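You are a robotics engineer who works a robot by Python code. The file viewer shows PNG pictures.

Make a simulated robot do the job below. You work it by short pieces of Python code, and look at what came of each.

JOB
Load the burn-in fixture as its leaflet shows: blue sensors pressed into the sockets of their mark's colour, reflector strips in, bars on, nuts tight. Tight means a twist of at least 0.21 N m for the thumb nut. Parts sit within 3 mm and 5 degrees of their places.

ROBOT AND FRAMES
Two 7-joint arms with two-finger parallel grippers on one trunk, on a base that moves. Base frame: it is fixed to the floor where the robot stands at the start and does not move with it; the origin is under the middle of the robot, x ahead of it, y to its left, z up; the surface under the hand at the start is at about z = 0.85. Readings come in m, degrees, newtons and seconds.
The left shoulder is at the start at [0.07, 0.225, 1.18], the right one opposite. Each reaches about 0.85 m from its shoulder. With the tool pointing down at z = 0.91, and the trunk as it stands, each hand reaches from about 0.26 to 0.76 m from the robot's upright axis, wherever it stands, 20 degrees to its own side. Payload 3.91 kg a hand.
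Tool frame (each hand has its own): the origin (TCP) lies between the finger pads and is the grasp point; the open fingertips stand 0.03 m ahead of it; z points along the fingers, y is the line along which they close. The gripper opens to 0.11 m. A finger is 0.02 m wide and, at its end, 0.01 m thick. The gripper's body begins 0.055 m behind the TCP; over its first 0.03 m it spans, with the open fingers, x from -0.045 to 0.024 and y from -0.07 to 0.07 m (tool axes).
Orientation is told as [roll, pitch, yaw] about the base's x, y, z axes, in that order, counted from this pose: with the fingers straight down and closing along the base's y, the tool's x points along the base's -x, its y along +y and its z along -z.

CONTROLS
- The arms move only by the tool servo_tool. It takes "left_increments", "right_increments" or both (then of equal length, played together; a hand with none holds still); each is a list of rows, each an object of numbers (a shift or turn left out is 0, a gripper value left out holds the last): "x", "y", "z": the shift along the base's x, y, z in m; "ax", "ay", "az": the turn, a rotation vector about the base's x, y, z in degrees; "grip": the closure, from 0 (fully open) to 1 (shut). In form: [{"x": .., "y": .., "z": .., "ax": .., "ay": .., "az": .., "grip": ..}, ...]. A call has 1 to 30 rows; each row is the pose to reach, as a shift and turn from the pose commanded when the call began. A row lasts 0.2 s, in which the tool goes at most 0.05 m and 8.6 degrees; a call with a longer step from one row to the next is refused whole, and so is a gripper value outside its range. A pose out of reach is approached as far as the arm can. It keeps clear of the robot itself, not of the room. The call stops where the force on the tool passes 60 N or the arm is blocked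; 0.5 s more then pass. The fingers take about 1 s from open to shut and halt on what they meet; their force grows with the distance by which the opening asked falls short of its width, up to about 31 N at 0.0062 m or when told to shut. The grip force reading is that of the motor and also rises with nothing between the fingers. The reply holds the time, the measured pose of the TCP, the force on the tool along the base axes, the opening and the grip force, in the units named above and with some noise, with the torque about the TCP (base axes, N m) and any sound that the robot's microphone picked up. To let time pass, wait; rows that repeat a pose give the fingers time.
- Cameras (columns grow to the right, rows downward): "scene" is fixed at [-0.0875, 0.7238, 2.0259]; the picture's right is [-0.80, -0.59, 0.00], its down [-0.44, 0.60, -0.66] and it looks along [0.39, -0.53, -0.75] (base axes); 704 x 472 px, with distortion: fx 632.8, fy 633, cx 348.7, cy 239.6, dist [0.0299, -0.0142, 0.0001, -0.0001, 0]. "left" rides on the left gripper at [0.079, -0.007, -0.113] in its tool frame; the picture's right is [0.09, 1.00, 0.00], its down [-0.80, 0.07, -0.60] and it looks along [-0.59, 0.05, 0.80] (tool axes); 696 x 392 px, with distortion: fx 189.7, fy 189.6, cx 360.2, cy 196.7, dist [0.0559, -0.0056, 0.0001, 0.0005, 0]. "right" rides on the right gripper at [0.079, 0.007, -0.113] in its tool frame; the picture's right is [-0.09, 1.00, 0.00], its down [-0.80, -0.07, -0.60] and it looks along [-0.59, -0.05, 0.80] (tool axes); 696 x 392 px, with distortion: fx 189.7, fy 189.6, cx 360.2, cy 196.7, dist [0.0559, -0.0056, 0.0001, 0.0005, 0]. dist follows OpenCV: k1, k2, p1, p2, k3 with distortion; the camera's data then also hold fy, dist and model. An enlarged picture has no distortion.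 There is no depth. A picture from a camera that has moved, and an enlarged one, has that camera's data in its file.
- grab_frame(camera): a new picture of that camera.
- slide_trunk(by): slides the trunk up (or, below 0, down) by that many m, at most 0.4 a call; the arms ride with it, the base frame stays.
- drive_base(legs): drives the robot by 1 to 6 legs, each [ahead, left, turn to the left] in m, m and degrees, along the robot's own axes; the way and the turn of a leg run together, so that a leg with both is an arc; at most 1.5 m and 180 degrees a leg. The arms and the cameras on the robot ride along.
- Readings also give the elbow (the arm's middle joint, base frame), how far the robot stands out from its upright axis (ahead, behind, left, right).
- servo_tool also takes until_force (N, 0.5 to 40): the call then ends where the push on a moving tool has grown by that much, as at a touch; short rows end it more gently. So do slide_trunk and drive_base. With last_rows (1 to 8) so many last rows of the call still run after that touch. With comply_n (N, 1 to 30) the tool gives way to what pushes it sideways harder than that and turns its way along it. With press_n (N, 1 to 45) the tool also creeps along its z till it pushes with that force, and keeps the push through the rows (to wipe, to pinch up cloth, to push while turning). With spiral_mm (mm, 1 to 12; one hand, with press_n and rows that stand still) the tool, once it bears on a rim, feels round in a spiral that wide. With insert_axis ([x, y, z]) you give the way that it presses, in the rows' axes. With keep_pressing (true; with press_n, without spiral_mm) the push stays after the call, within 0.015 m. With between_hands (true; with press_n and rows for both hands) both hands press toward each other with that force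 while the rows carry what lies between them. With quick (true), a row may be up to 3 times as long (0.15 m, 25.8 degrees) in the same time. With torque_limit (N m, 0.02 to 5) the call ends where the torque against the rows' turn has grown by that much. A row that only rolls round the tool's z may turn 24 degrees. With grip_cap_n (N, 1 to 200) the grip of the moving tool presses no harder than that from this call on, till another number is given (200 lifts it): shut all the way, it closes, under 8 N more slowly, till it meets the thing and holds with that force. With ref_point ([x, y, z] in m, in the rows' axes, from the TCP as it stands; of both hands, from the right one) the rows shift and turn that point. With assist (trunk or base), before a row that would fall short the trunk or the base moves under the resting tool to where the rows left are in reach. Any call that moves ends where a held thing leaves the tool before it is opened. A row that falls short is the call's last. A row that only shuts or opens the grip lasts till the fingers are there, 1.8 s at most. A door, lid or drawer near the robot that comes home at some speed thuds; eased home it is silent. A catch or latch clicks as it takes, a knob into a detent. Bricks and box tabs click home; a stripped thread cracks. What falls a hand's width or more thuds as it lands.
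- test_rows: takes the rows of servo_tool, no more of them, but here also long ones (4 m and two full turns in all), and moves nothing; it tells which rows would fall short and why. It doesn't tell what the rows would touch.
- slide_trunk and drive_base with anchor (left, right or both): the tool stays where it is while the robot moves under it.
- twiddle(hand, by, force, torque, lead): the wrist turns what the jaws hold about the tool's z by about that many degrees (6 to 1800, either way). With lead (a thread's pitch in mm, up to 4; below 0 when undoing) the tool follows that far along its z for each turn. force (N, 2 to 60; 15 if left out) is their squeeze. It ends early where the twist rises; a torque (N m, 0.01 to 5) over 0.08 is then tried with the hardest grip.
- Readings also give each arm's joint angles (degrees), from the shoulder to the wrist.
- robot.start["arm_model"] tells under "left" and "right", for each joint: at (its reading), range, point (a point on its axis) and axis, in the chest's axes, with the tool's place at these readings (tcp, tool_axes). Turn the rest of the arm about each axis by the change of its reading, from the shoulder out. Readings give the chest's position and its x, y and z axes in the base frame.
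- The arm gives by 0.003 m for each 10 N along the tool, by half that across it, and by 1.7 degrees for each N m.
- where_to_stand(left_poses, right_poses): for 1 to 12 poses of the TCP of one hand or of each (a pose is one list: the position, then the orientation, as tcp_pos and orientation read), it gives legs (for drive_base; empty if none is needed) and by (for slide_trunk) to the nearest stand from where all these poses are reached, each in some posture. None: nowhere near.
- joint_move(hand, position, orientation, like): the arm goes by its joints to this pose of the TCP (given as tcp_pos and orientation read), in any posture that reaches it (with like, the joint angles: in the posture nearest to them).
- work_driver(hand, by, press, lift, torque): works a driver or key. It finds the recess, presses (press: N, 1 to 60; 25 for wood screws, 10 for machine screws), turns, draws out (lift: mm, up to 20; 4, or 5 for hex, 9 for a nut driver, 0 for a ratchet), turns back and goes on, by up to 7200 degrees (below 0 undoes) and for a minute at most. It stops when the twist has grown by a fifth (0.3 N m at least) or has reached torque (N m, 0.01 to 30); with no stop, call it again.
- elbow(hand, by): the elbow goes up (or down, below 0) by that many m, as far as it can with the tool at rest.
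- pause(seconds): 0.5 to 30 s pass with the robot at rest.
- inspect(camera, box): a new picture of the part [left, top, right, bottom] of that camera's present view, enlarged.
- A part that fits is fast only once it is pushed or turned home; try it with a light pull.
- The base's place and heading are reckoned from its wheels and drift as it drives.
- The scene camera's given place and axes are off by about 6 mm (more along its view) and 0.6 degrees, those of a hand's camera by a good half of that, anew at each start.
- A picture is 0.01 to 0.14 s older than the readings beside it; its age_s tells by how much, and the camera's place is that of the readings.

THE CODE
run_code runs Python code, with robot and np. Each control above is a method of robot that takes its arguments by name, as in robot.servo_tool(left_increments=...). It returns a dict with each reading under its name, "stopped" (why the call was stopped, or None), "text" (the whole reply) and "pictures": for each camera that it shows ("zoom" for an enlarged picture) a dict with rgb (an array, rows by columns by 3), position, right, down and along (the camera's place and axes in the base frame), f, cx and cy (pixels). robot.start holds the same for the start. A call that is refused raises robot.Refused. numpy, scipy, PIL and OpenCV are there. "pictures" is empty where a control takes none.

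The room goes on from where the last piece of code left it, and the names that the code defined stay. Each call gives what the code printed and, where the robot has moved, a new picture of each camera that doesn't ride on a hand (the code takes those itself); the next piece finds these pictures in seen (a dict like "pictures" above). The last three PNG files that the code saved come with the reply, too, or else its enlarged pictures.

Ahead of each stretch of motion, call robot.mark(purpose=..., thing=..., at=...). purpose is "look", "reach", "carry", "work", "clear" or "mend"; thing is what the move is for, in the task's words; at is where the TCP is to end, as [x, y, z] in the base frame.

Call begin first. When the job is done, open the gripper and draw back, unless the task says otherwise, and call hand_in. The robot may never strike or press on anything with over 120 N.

Request:
begin()

```text
The code runs in /workdir/runs/start0.
time: 0.0
left_tcp_pos: [0.4417, 0.0393, 1.2011]
left_orientation: [0.1, 0.1, 0.0]
left_force: [0.2, 0.4, 0.7]
left_moment: [-0.03, 0.02, 0.01]
left_finger_gap: 0.1099
left_grasp_force: 0.0
left_joint angles: [168.5, 1.9, -143.0, 97.2, -29.3, 72.4, -171.9]
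left_elbow: [0.1458, 0.2216, 1.47]
right_tcp_pos: [0.4199, -0.2934, 1.1761]
right_orientation: [0.0, 0.1, 0.1]
right_force: [0.6, -0.1, 0.1]
right_moment: [-0.02, -0.01, 0.01]
right_finger_gap: 0.1102
right_grasp_force: 0.0
right_joint angles: [-9.1, 145.4, 27.6, 106.3, -78.7, 54.4, 131.2]
right_elbow: [0.1254, -0.3868, 1.4271]
trunk travel left (down, up): [-0.675, 0.265]
robot x, y, heading: [0.0015, 0.0028, 0.0]
stands out: [0.487, 0.265, 0.291, 0.468]
chest position: [0.0036, -0.0024, 1.1782]
chest axes: [[1.0, 0.0, -0.0031], [0.0, 1.0, 0.0012], [0.0031, -0.0012, 1.0]]
at 0 s; pictures: scene
```

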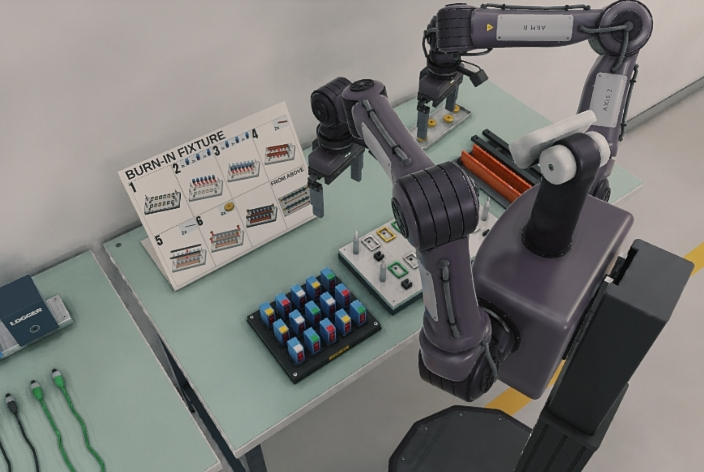

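```python
from PIL import Image
import cv2
def save(p,name,scale=1):
    im=Image.fromarray(np.asarray(p['rgb']).astype(np.uint8))
    if scale!=1: im=im.resize((int(im.width*scale),int(im.height*scale)),Image.LANCZOS)
    im.save(name)
r=robot.inspect(camera='scene',box=[110,95,325,295]); z=r['pictures']['zoom']; print(z['rgb'].shape, {k:v for k,v in z.items() if k!='rgb'}); save(z,'leaf.png')
L0=robot.grab_frame(camera='left')['pictures']['left']; save(L0,'l.png',2)
R0=robot.grab_frame(camera='right')['pictures']['right']; save(R0,'r.png',2)
print({k:v for k,v in L0.items() if k!='rgb'})
print({k:v for k,v in R0.items() if k!='rgb'})
print(robot.start.keys())
print(robot.start['arm_model'])
```

```text
(474, 704, 3) {'position': array([-0.0875,  0.7238,  2.0259]), 'right': array([-0.8049, -0.5933,  0.    ]), 'down': array([-0.4444,  0.6029, -0.6626]), 'along': array([ 0.3931, -0.5333, -0.749 ]), 'f': 1500.6, 'cx': 661.8, 'cy': 342.2, 'age_s': 0.075}
{'position': array([0.3625, 0.0325, 1.3142]), 'right': array([-0.0886,  0.996 ,  0.0011]), 'down': array([0.8015, 0.0705, 0.5939]), 'along': array([ 0.5915,  0.0536, -0.8045]), 'f': 189.7, 'cx': 360.2, 'cy': 196.7, 'fy': 189.6, 'dist': array([ 0.0559, -0.0056,  0.0001,  0.0005,  0.    ]), 'model': 'radial', 'age_s': 0.019}
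{'position': array([ 0.342 , -0.2867,  1.2896]), 'right': array([0.0883, 0.9961, 0.0017]), 'down': array([ 0.8007, -0.072 ,  0.5947]), 'along': array([ 0.5925, -0.0511, -0.8039]), 'f': 189.7, 'cx': 360.2, 'cy': 196.7, 'fy': 189.6, 'dist': array([ 0.0559, -0.0056,  0.0001,  0.0005,  0.    ]), 'model': 'radial', 'age_s': 0.031}
dict_keys(['stopped', 'text', 'time', 'left_tcp_pos', 'left_orientation', 'left_force', 'left_moment', 'left_finger_gap', 'left_grasp_force', 'left_joint angles', 'left_elbow', 'right_tcp_pos', 'right_orientation', 'right_force', 'right_moment', 'right_finger_gap', 'right_grasp_force', 'right_joint angles', 'right_elbow', 'trunk travel left (down, up)', 'robot x, y, heading', 'stands out', 'chest position', 'chest axes', 'pictures', 'arm_model'])
{'left': {'at': [168.46, 1.91, -143.02, 97.21, -29.26, 72.42, -171.94], 'range': [[-66.0, 170.0], [-23.0, 147.0], [-147.0, 147.0], [2.0, 144.0], [-84.0, 84.0], [-115.0, 115.0], [-172.0, 172.0]], 'point': [[0.0663, 0.1564, 0.0002], [0.0663, 0.2264, 0.0001], [0.084, 0.2295, 0.0883], [0.1411, 0.2247, 0.2914], [0.3625, 0.0526, 0.2367], [0.4334, 0.0425, 0.2144], [0.4337, 0.0425, 0.1594]], 'axis': [[0.0, -1.0, 0.0012], [-0.9804, 0.0002, 0.1969], [-0.1968, -0.0345, -0.9798], [0.5845, 0.7982, -0.1456], [-0.294, 0.0412, -0.9549], [0.1403, 0.9901, -0.0005], [-0.0053, 0.0013, 1.0]], 'slides': [False, False, False, False, False, False, False], 'tcp': [0.4344, 0.0423, 0.0244], 'tool_axes': [[-1.0, 0.0, -0.0053], [0.0, 1.0, -0.0013], [0.0053, -0.0013, -1.0]]}, 'right': {'at': [-9.05, 145.44, 27.6, 106.27, -78.67, 54.44, 131.17], 'range': [[-66.0, 170.0], [-23.0, 147.0], [-147.0, 147.0], [2.0, 144.0], [-84.0, 84.0], [-115.0, 115.0], [-172.0, 172.0]], 'point': [[0.0663, -0.1536, 0.0006], [0.0663, -0.2236, 0.0007], [0.0777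, -0.2746, 0.0739], [0.1227, -0.3859, 0.2474], [0.3708, -0.245, 0.2323], [0.4112, -0.291, 0.1889], [0.4115, -0.291, 0.1339]], 'axis': [[0.0, -1.0, 0.0012], [-0.988, 0.0002, 0.1542], [0.127, -0.5663, 0.8143], [-0.3803, 0.7305, 0.5673], [0.3785, -0.4368, 0.8161], [0.7527, 0.6583, 0.0032], [0.0053, -0.0012, -1.0]], 'slides': [False, False, False, False, False, False, False], 'tcp': [0.4122, -0.2912, -0.0011], 'tool_axes': [[-1.0, 0.0, -0.0053], [0.0, 1.0, -0.0012], [0.0053, -0.0012, -1.0]]}}
at 0 s; pictures: leaf.png, l.png, r.png
```

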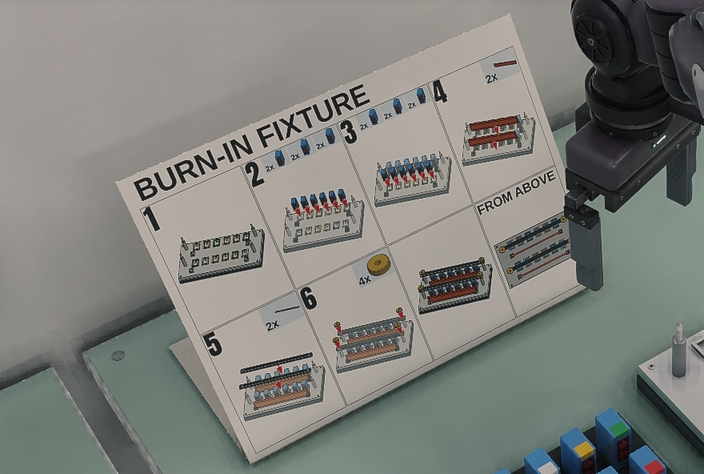

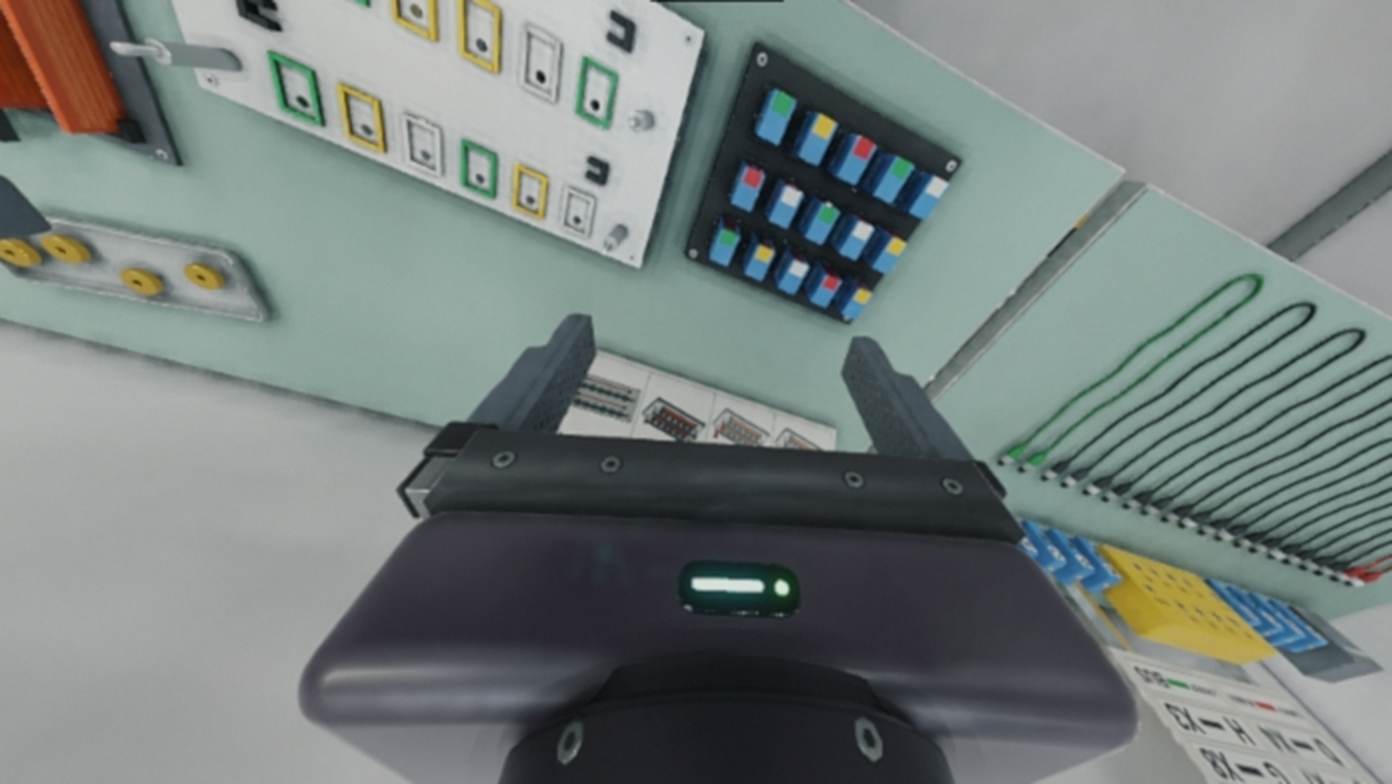

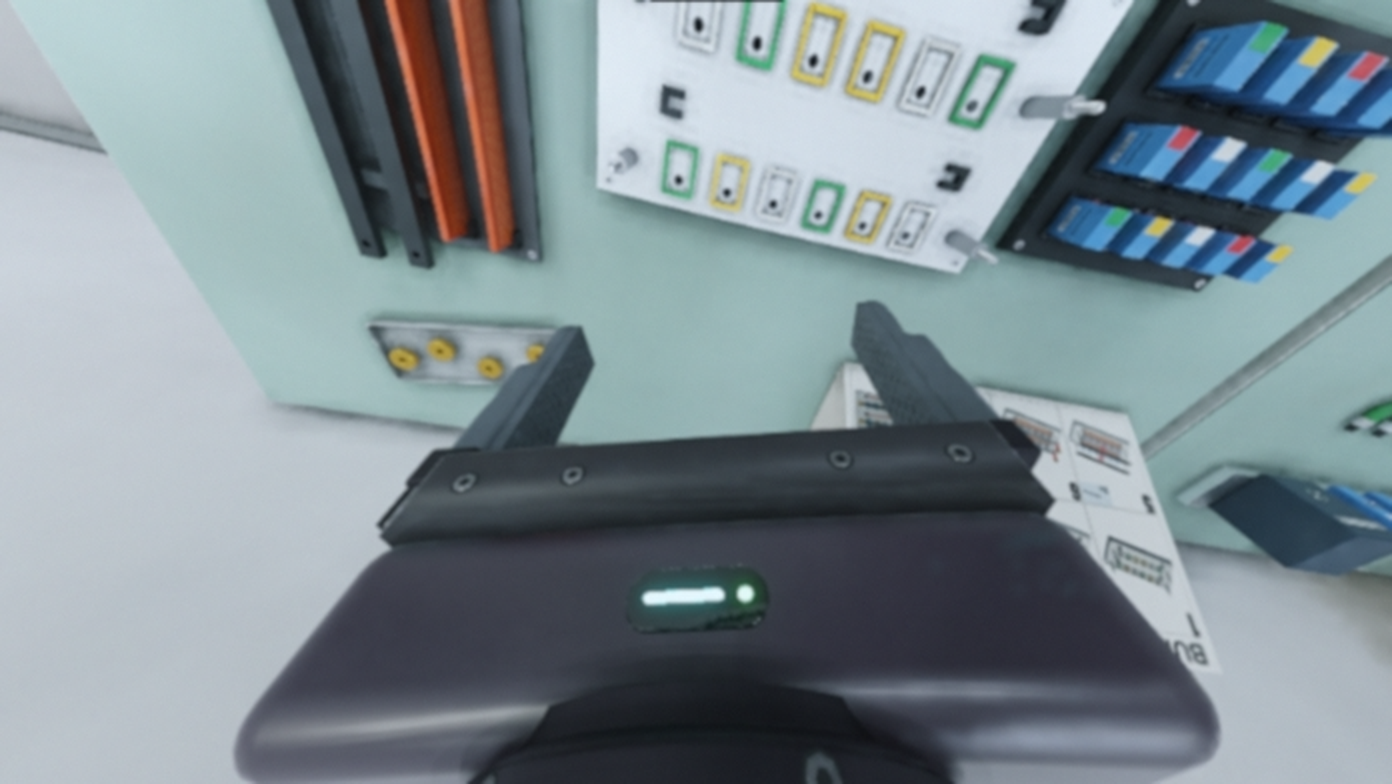

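```python
def zoom(cam,box,name=None,scale=1):
    z=robot.inspect(camera=cam,box=list(box))['pictures']['zoom']
    if name: save(z,name,scale)
    return z
zoom('scene',[168,140,238,210],'a.png',1.6)
zoom('scene',[208,125,278,195],'b.png',1.6)
zoom('scene',[245,105,315,175],'c.png',1.6)
```

```text
at 0 s; pictures: a.png, b.png, c.png
```

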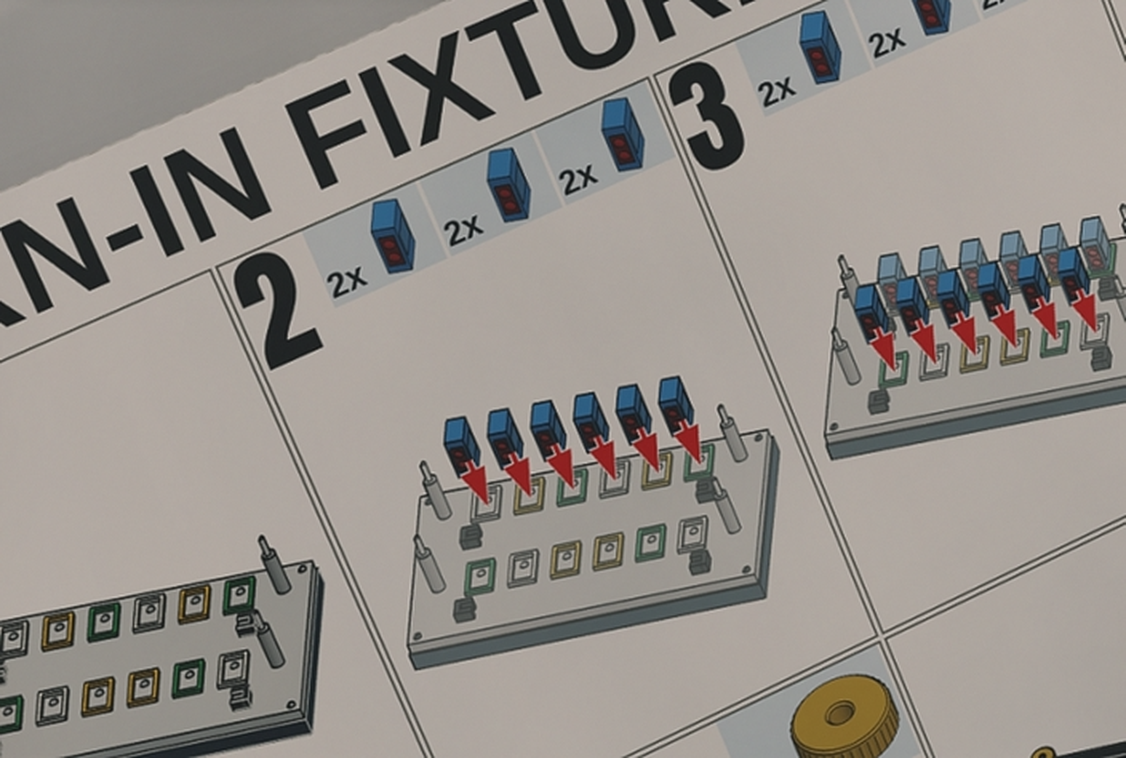

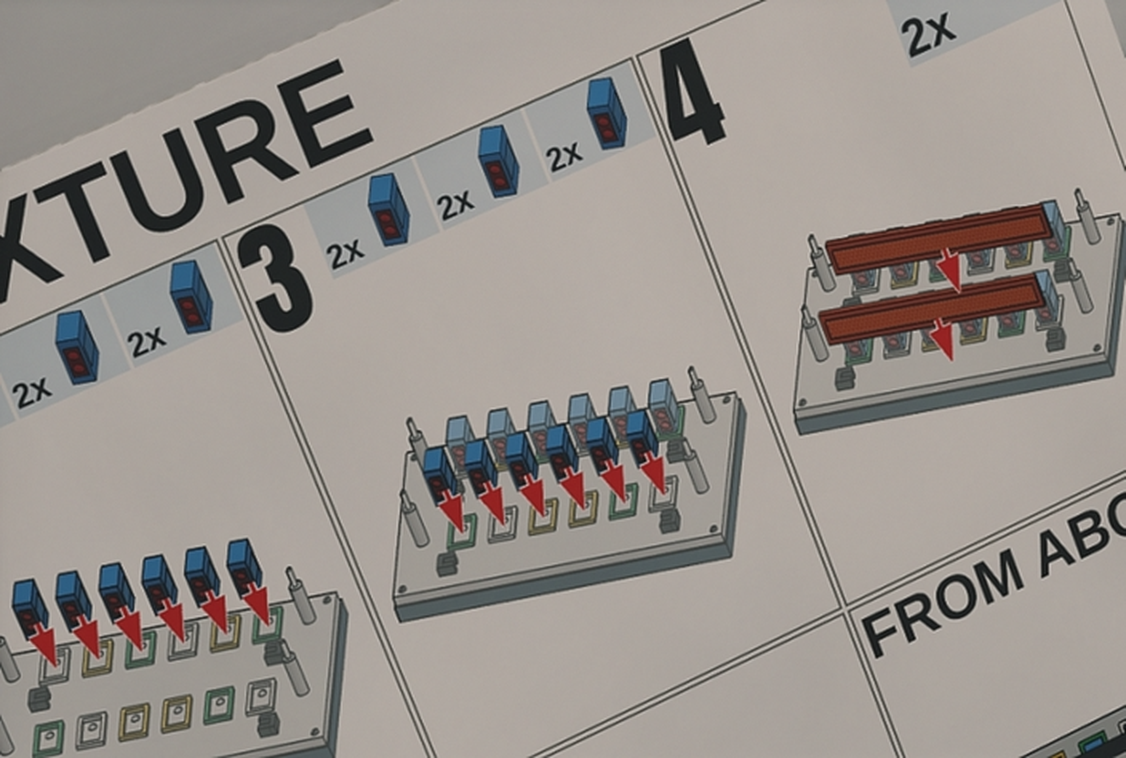

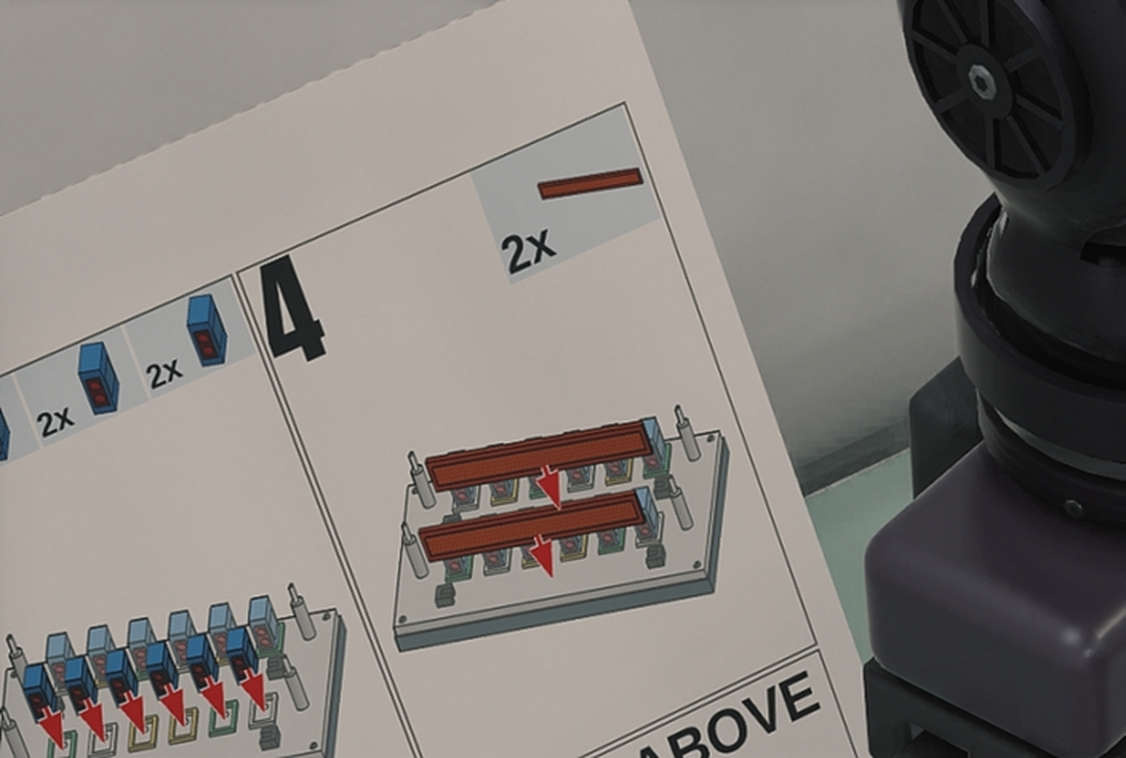

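```python
zoom('scene',[155,210,235,290],'a.png',1.6)
zoom('scene',[200,185,280,265],'b.png',1.6)
zoom('scene',[245,160,325,240],'c.png',1.6)
```

```text
at 0 s; pictures: a.png, b.png, c.png
```

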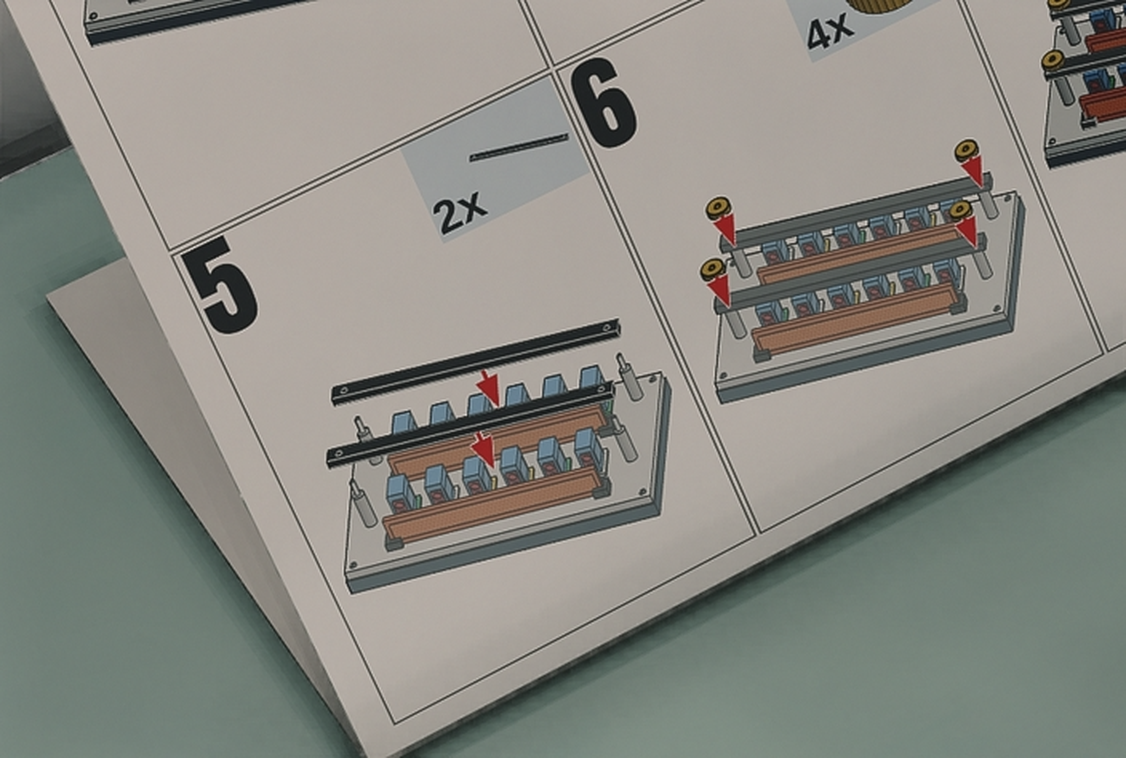

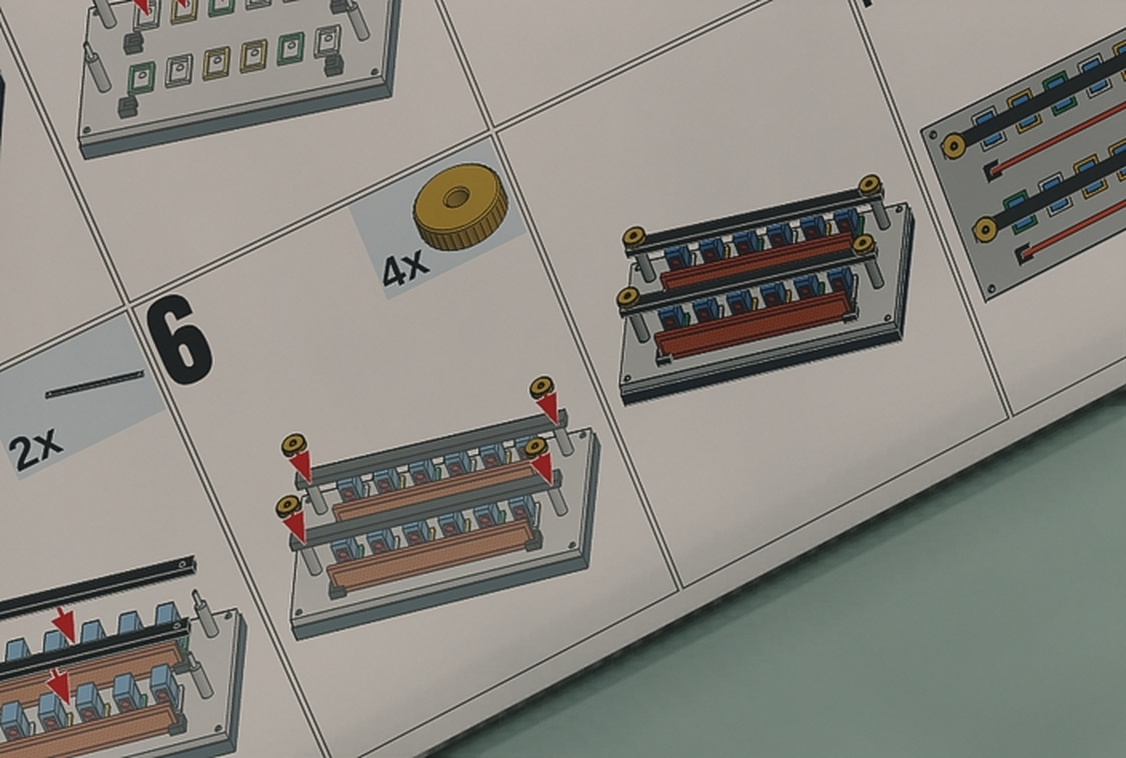

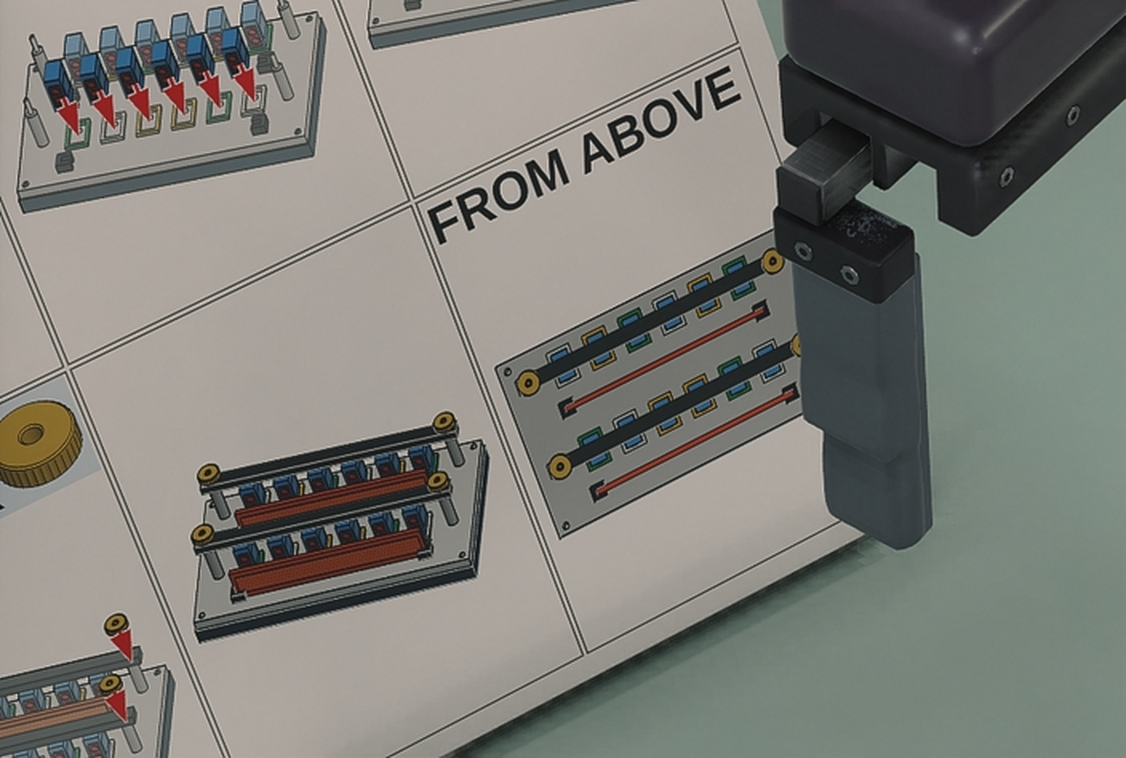

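```python
S_tray=zoom('scene',[240,260,390,390],'a.png',1.8)
S_fix=zoom('scene',[330,205,450,320],'b.png',1.8)
S_rack=zoom('scene',[405,90,565,230],'c.png',1.8)
```

```text
at 0 s; pictures: a.png, b.png, c.png
```

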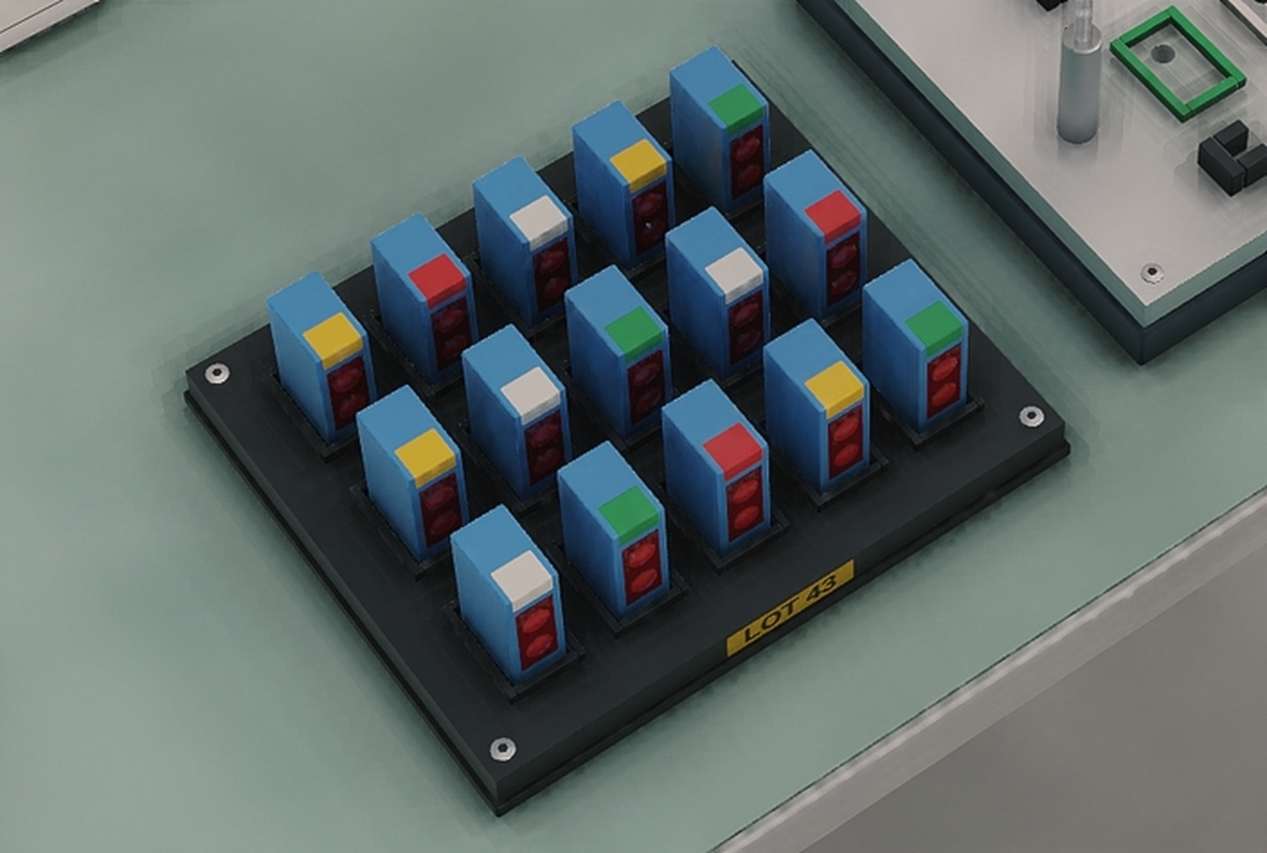

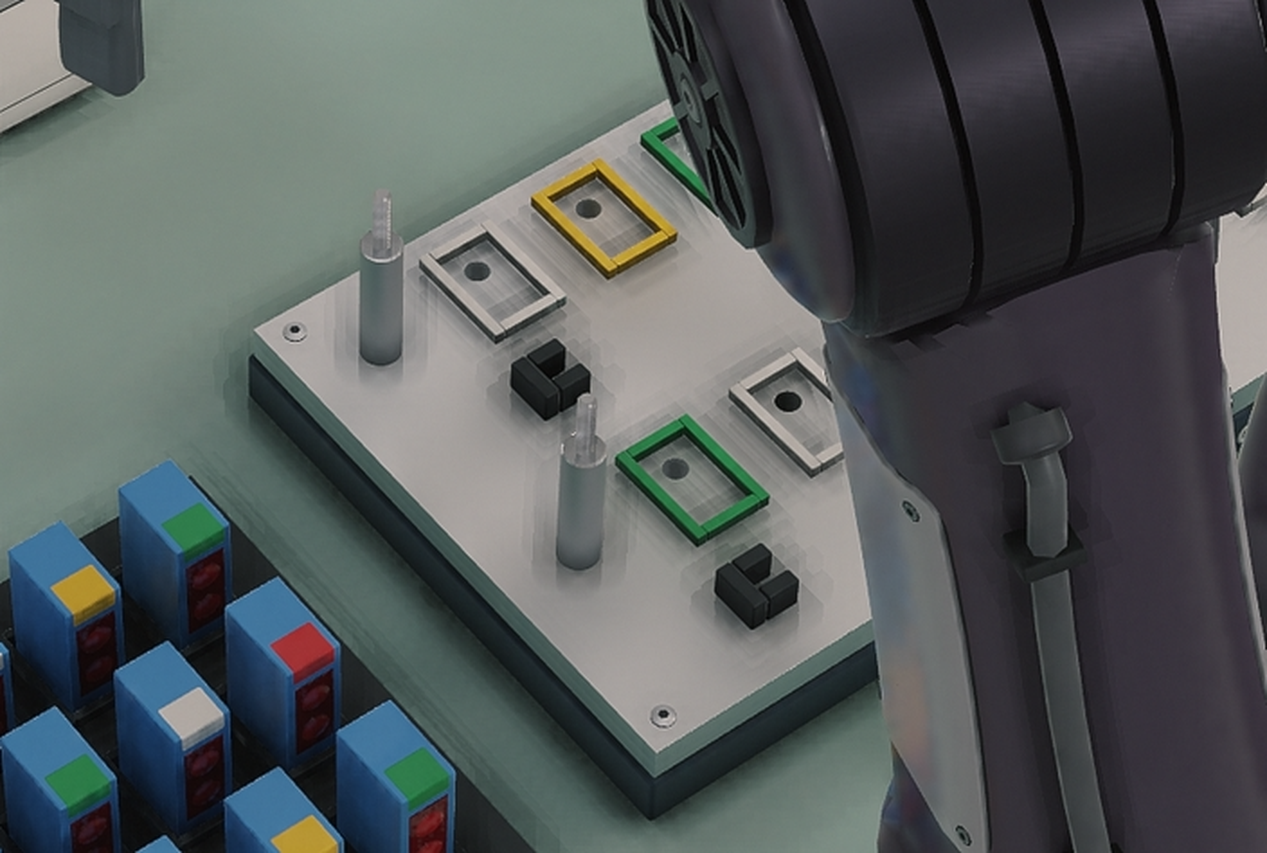

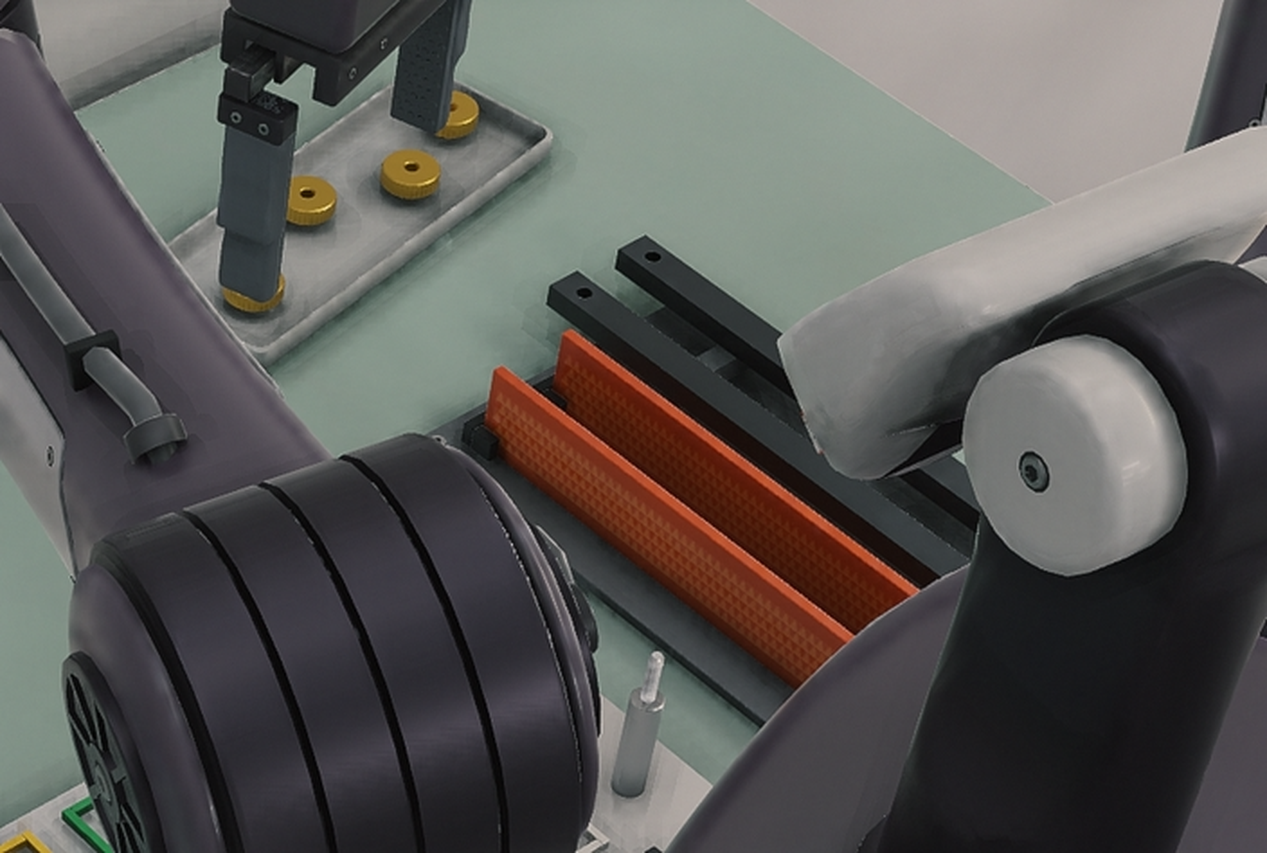

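```python
L_tray=zoom('left',[330,10,495,170],'a.png',2)
L_fix=zoom('left',[170,0,360,140],'b.png',2)
L_fix2=zoom('left',[40,0,230,140],'c.png',2)
for z in (L_tray,L_fix,L_fix2): print(z['rgb'].shape,{k:v for k,v in z.items() if k!='rgb'})
```

```text
(390, 696, 3) {'position': array([0.3625, 0.0325, 1.3142]), 'right': array([-0.0886,  0.996 ,  0.0011]), 'down': array([0.8015, 0.0705, 0.5939]), 'along': array([ 0.5915,  0.0536, -0.8045]), 'f': 484.1, 'cx': 218.9, 'cy': 455.9, 'age_s': 0.019}
(390, 696, 3) {'position': array([0.3625, 0.0325, 1.3142]), 'right': array([-0.0886,  0.996 ,  0.0011]), 'down': array([0.8015, 0.0705, 0.5939]), 'along': array([ 0.5915,  0.0536, -0.8045]), 'f': 554.1, 'cx': 613.2, 'cy': 547.4, 'age_s': 0.019}
(390, 696, 3) {'position': array([0.3625, 0.0325, 1.3142]), 'right': array([-0.0886,  0.996 ,  0.0011]), 'down': array([0.8015, 0.0705, 0.5939]), 'along': array([ 0.5915,  0.0536, -0.8045]), 'f': 554.4, 'cx': 952.0, 'cy': 540.0, 'age_s': 0.019}
at 0 s; pictures: a.png, b.png, c.png
```

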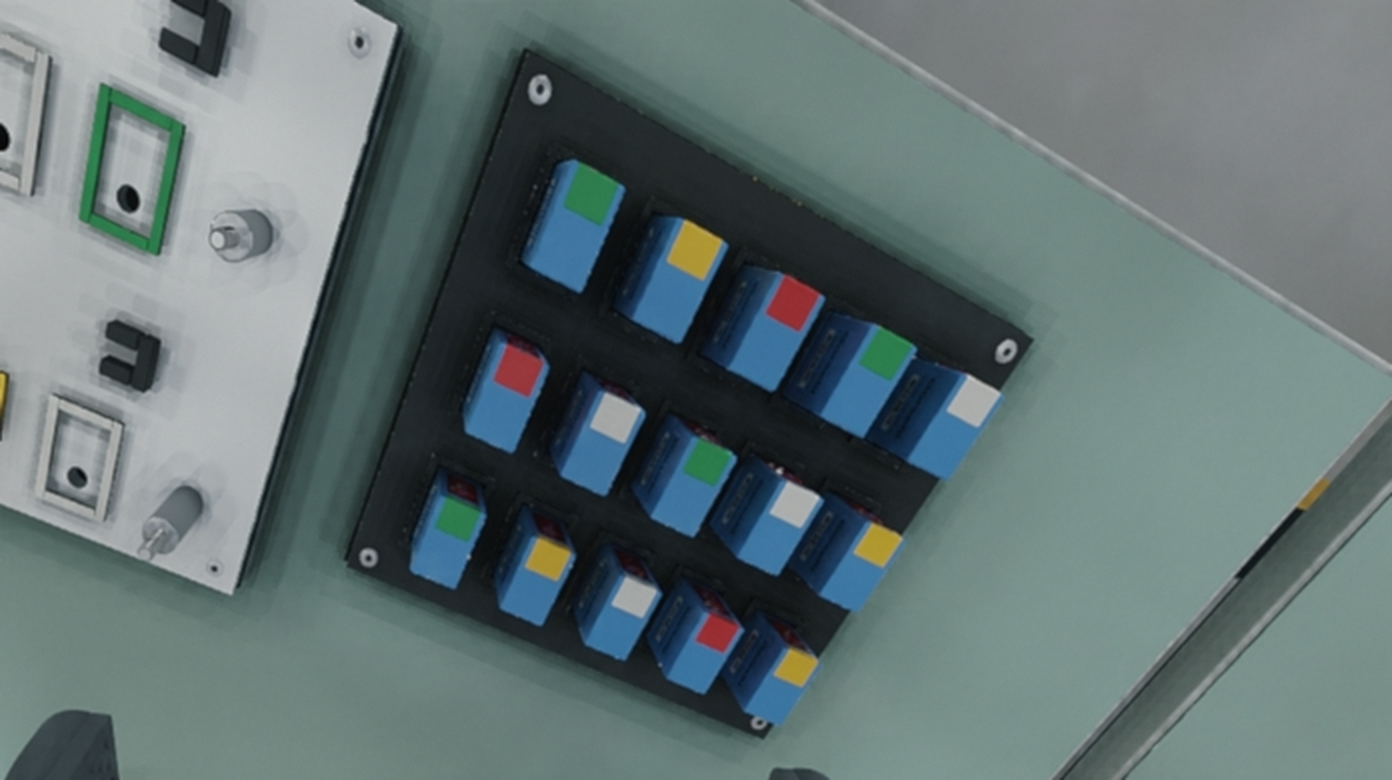

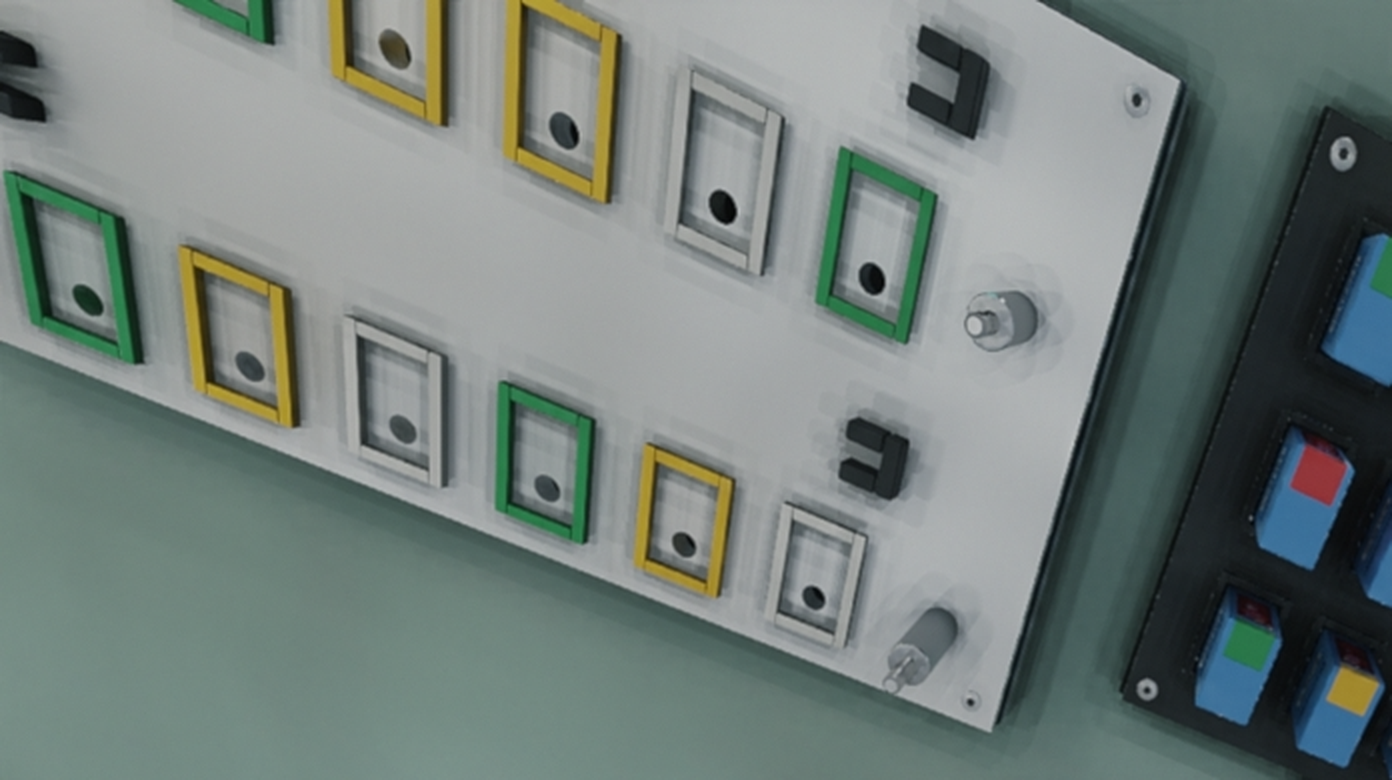

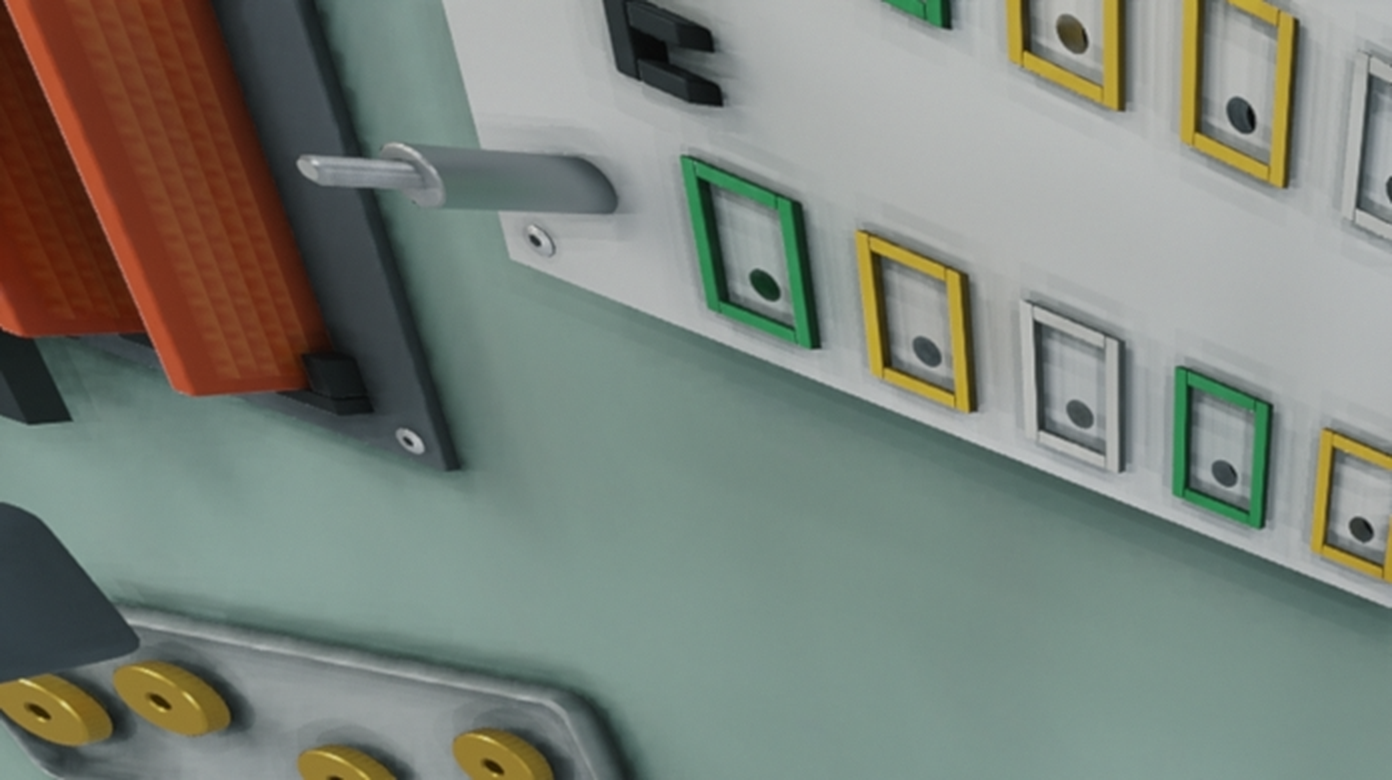

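```python
R_fix=zoom('right',[285,0,570,145],'a.png',2)
R_rack=zoom('right',[120,0,310,200],'b.png',2)
R_tray=zoom('right',[490,0,696,150],'c.png',2)
for z in (R_fix,R_rack,R_tray): print(z['rgb'].shape,{k:v for k,v in z.items() if k!='rgb'})
```

```text
(390, 696, 3) {'position': array([ 0.342 , -0.2867,  1.2896]), 'right': array([0.0883, 0.9961, 0.0017]), 'down': array([ 0.8007, -0.072 ,  0.5947]), 'along': array([ 0.5925, -0.0511, -0.8039]), 'f': 484.4, 'cx': 189.8, 'cy': 478.6, 'age_s': 0.031}
(390, 696, 3) {'position': array([ 0.342 , -0.2867,  1.2896]), 'right': array([0.0883, 0.9961, 0.0017]), 'down': array([ 0.8007, -0.072 ,  0.5947]), 'along': array([ 0.5925, -0.0511, -0.8039]), 'f': 387.8, 'cx': 627.3, 'cy': 382.6, 'age_s': 0.031}
(390, 696, 3) {'position': array([ 0.342 , -0.2867,  1.2896]), 'right': array([0.0883, 0.9961, 0.0017]), 'down': array([ 0.8007, -0.072 ,  0.5947]), 'along': array([ 0.5925, -0.0511, -0.8039]), 'f': 518.6, 'cx': -219.6, 'cy': 504.7, 'age_s': 0.031}
at 0 s; pictures: a.png, b.png, c.png
```

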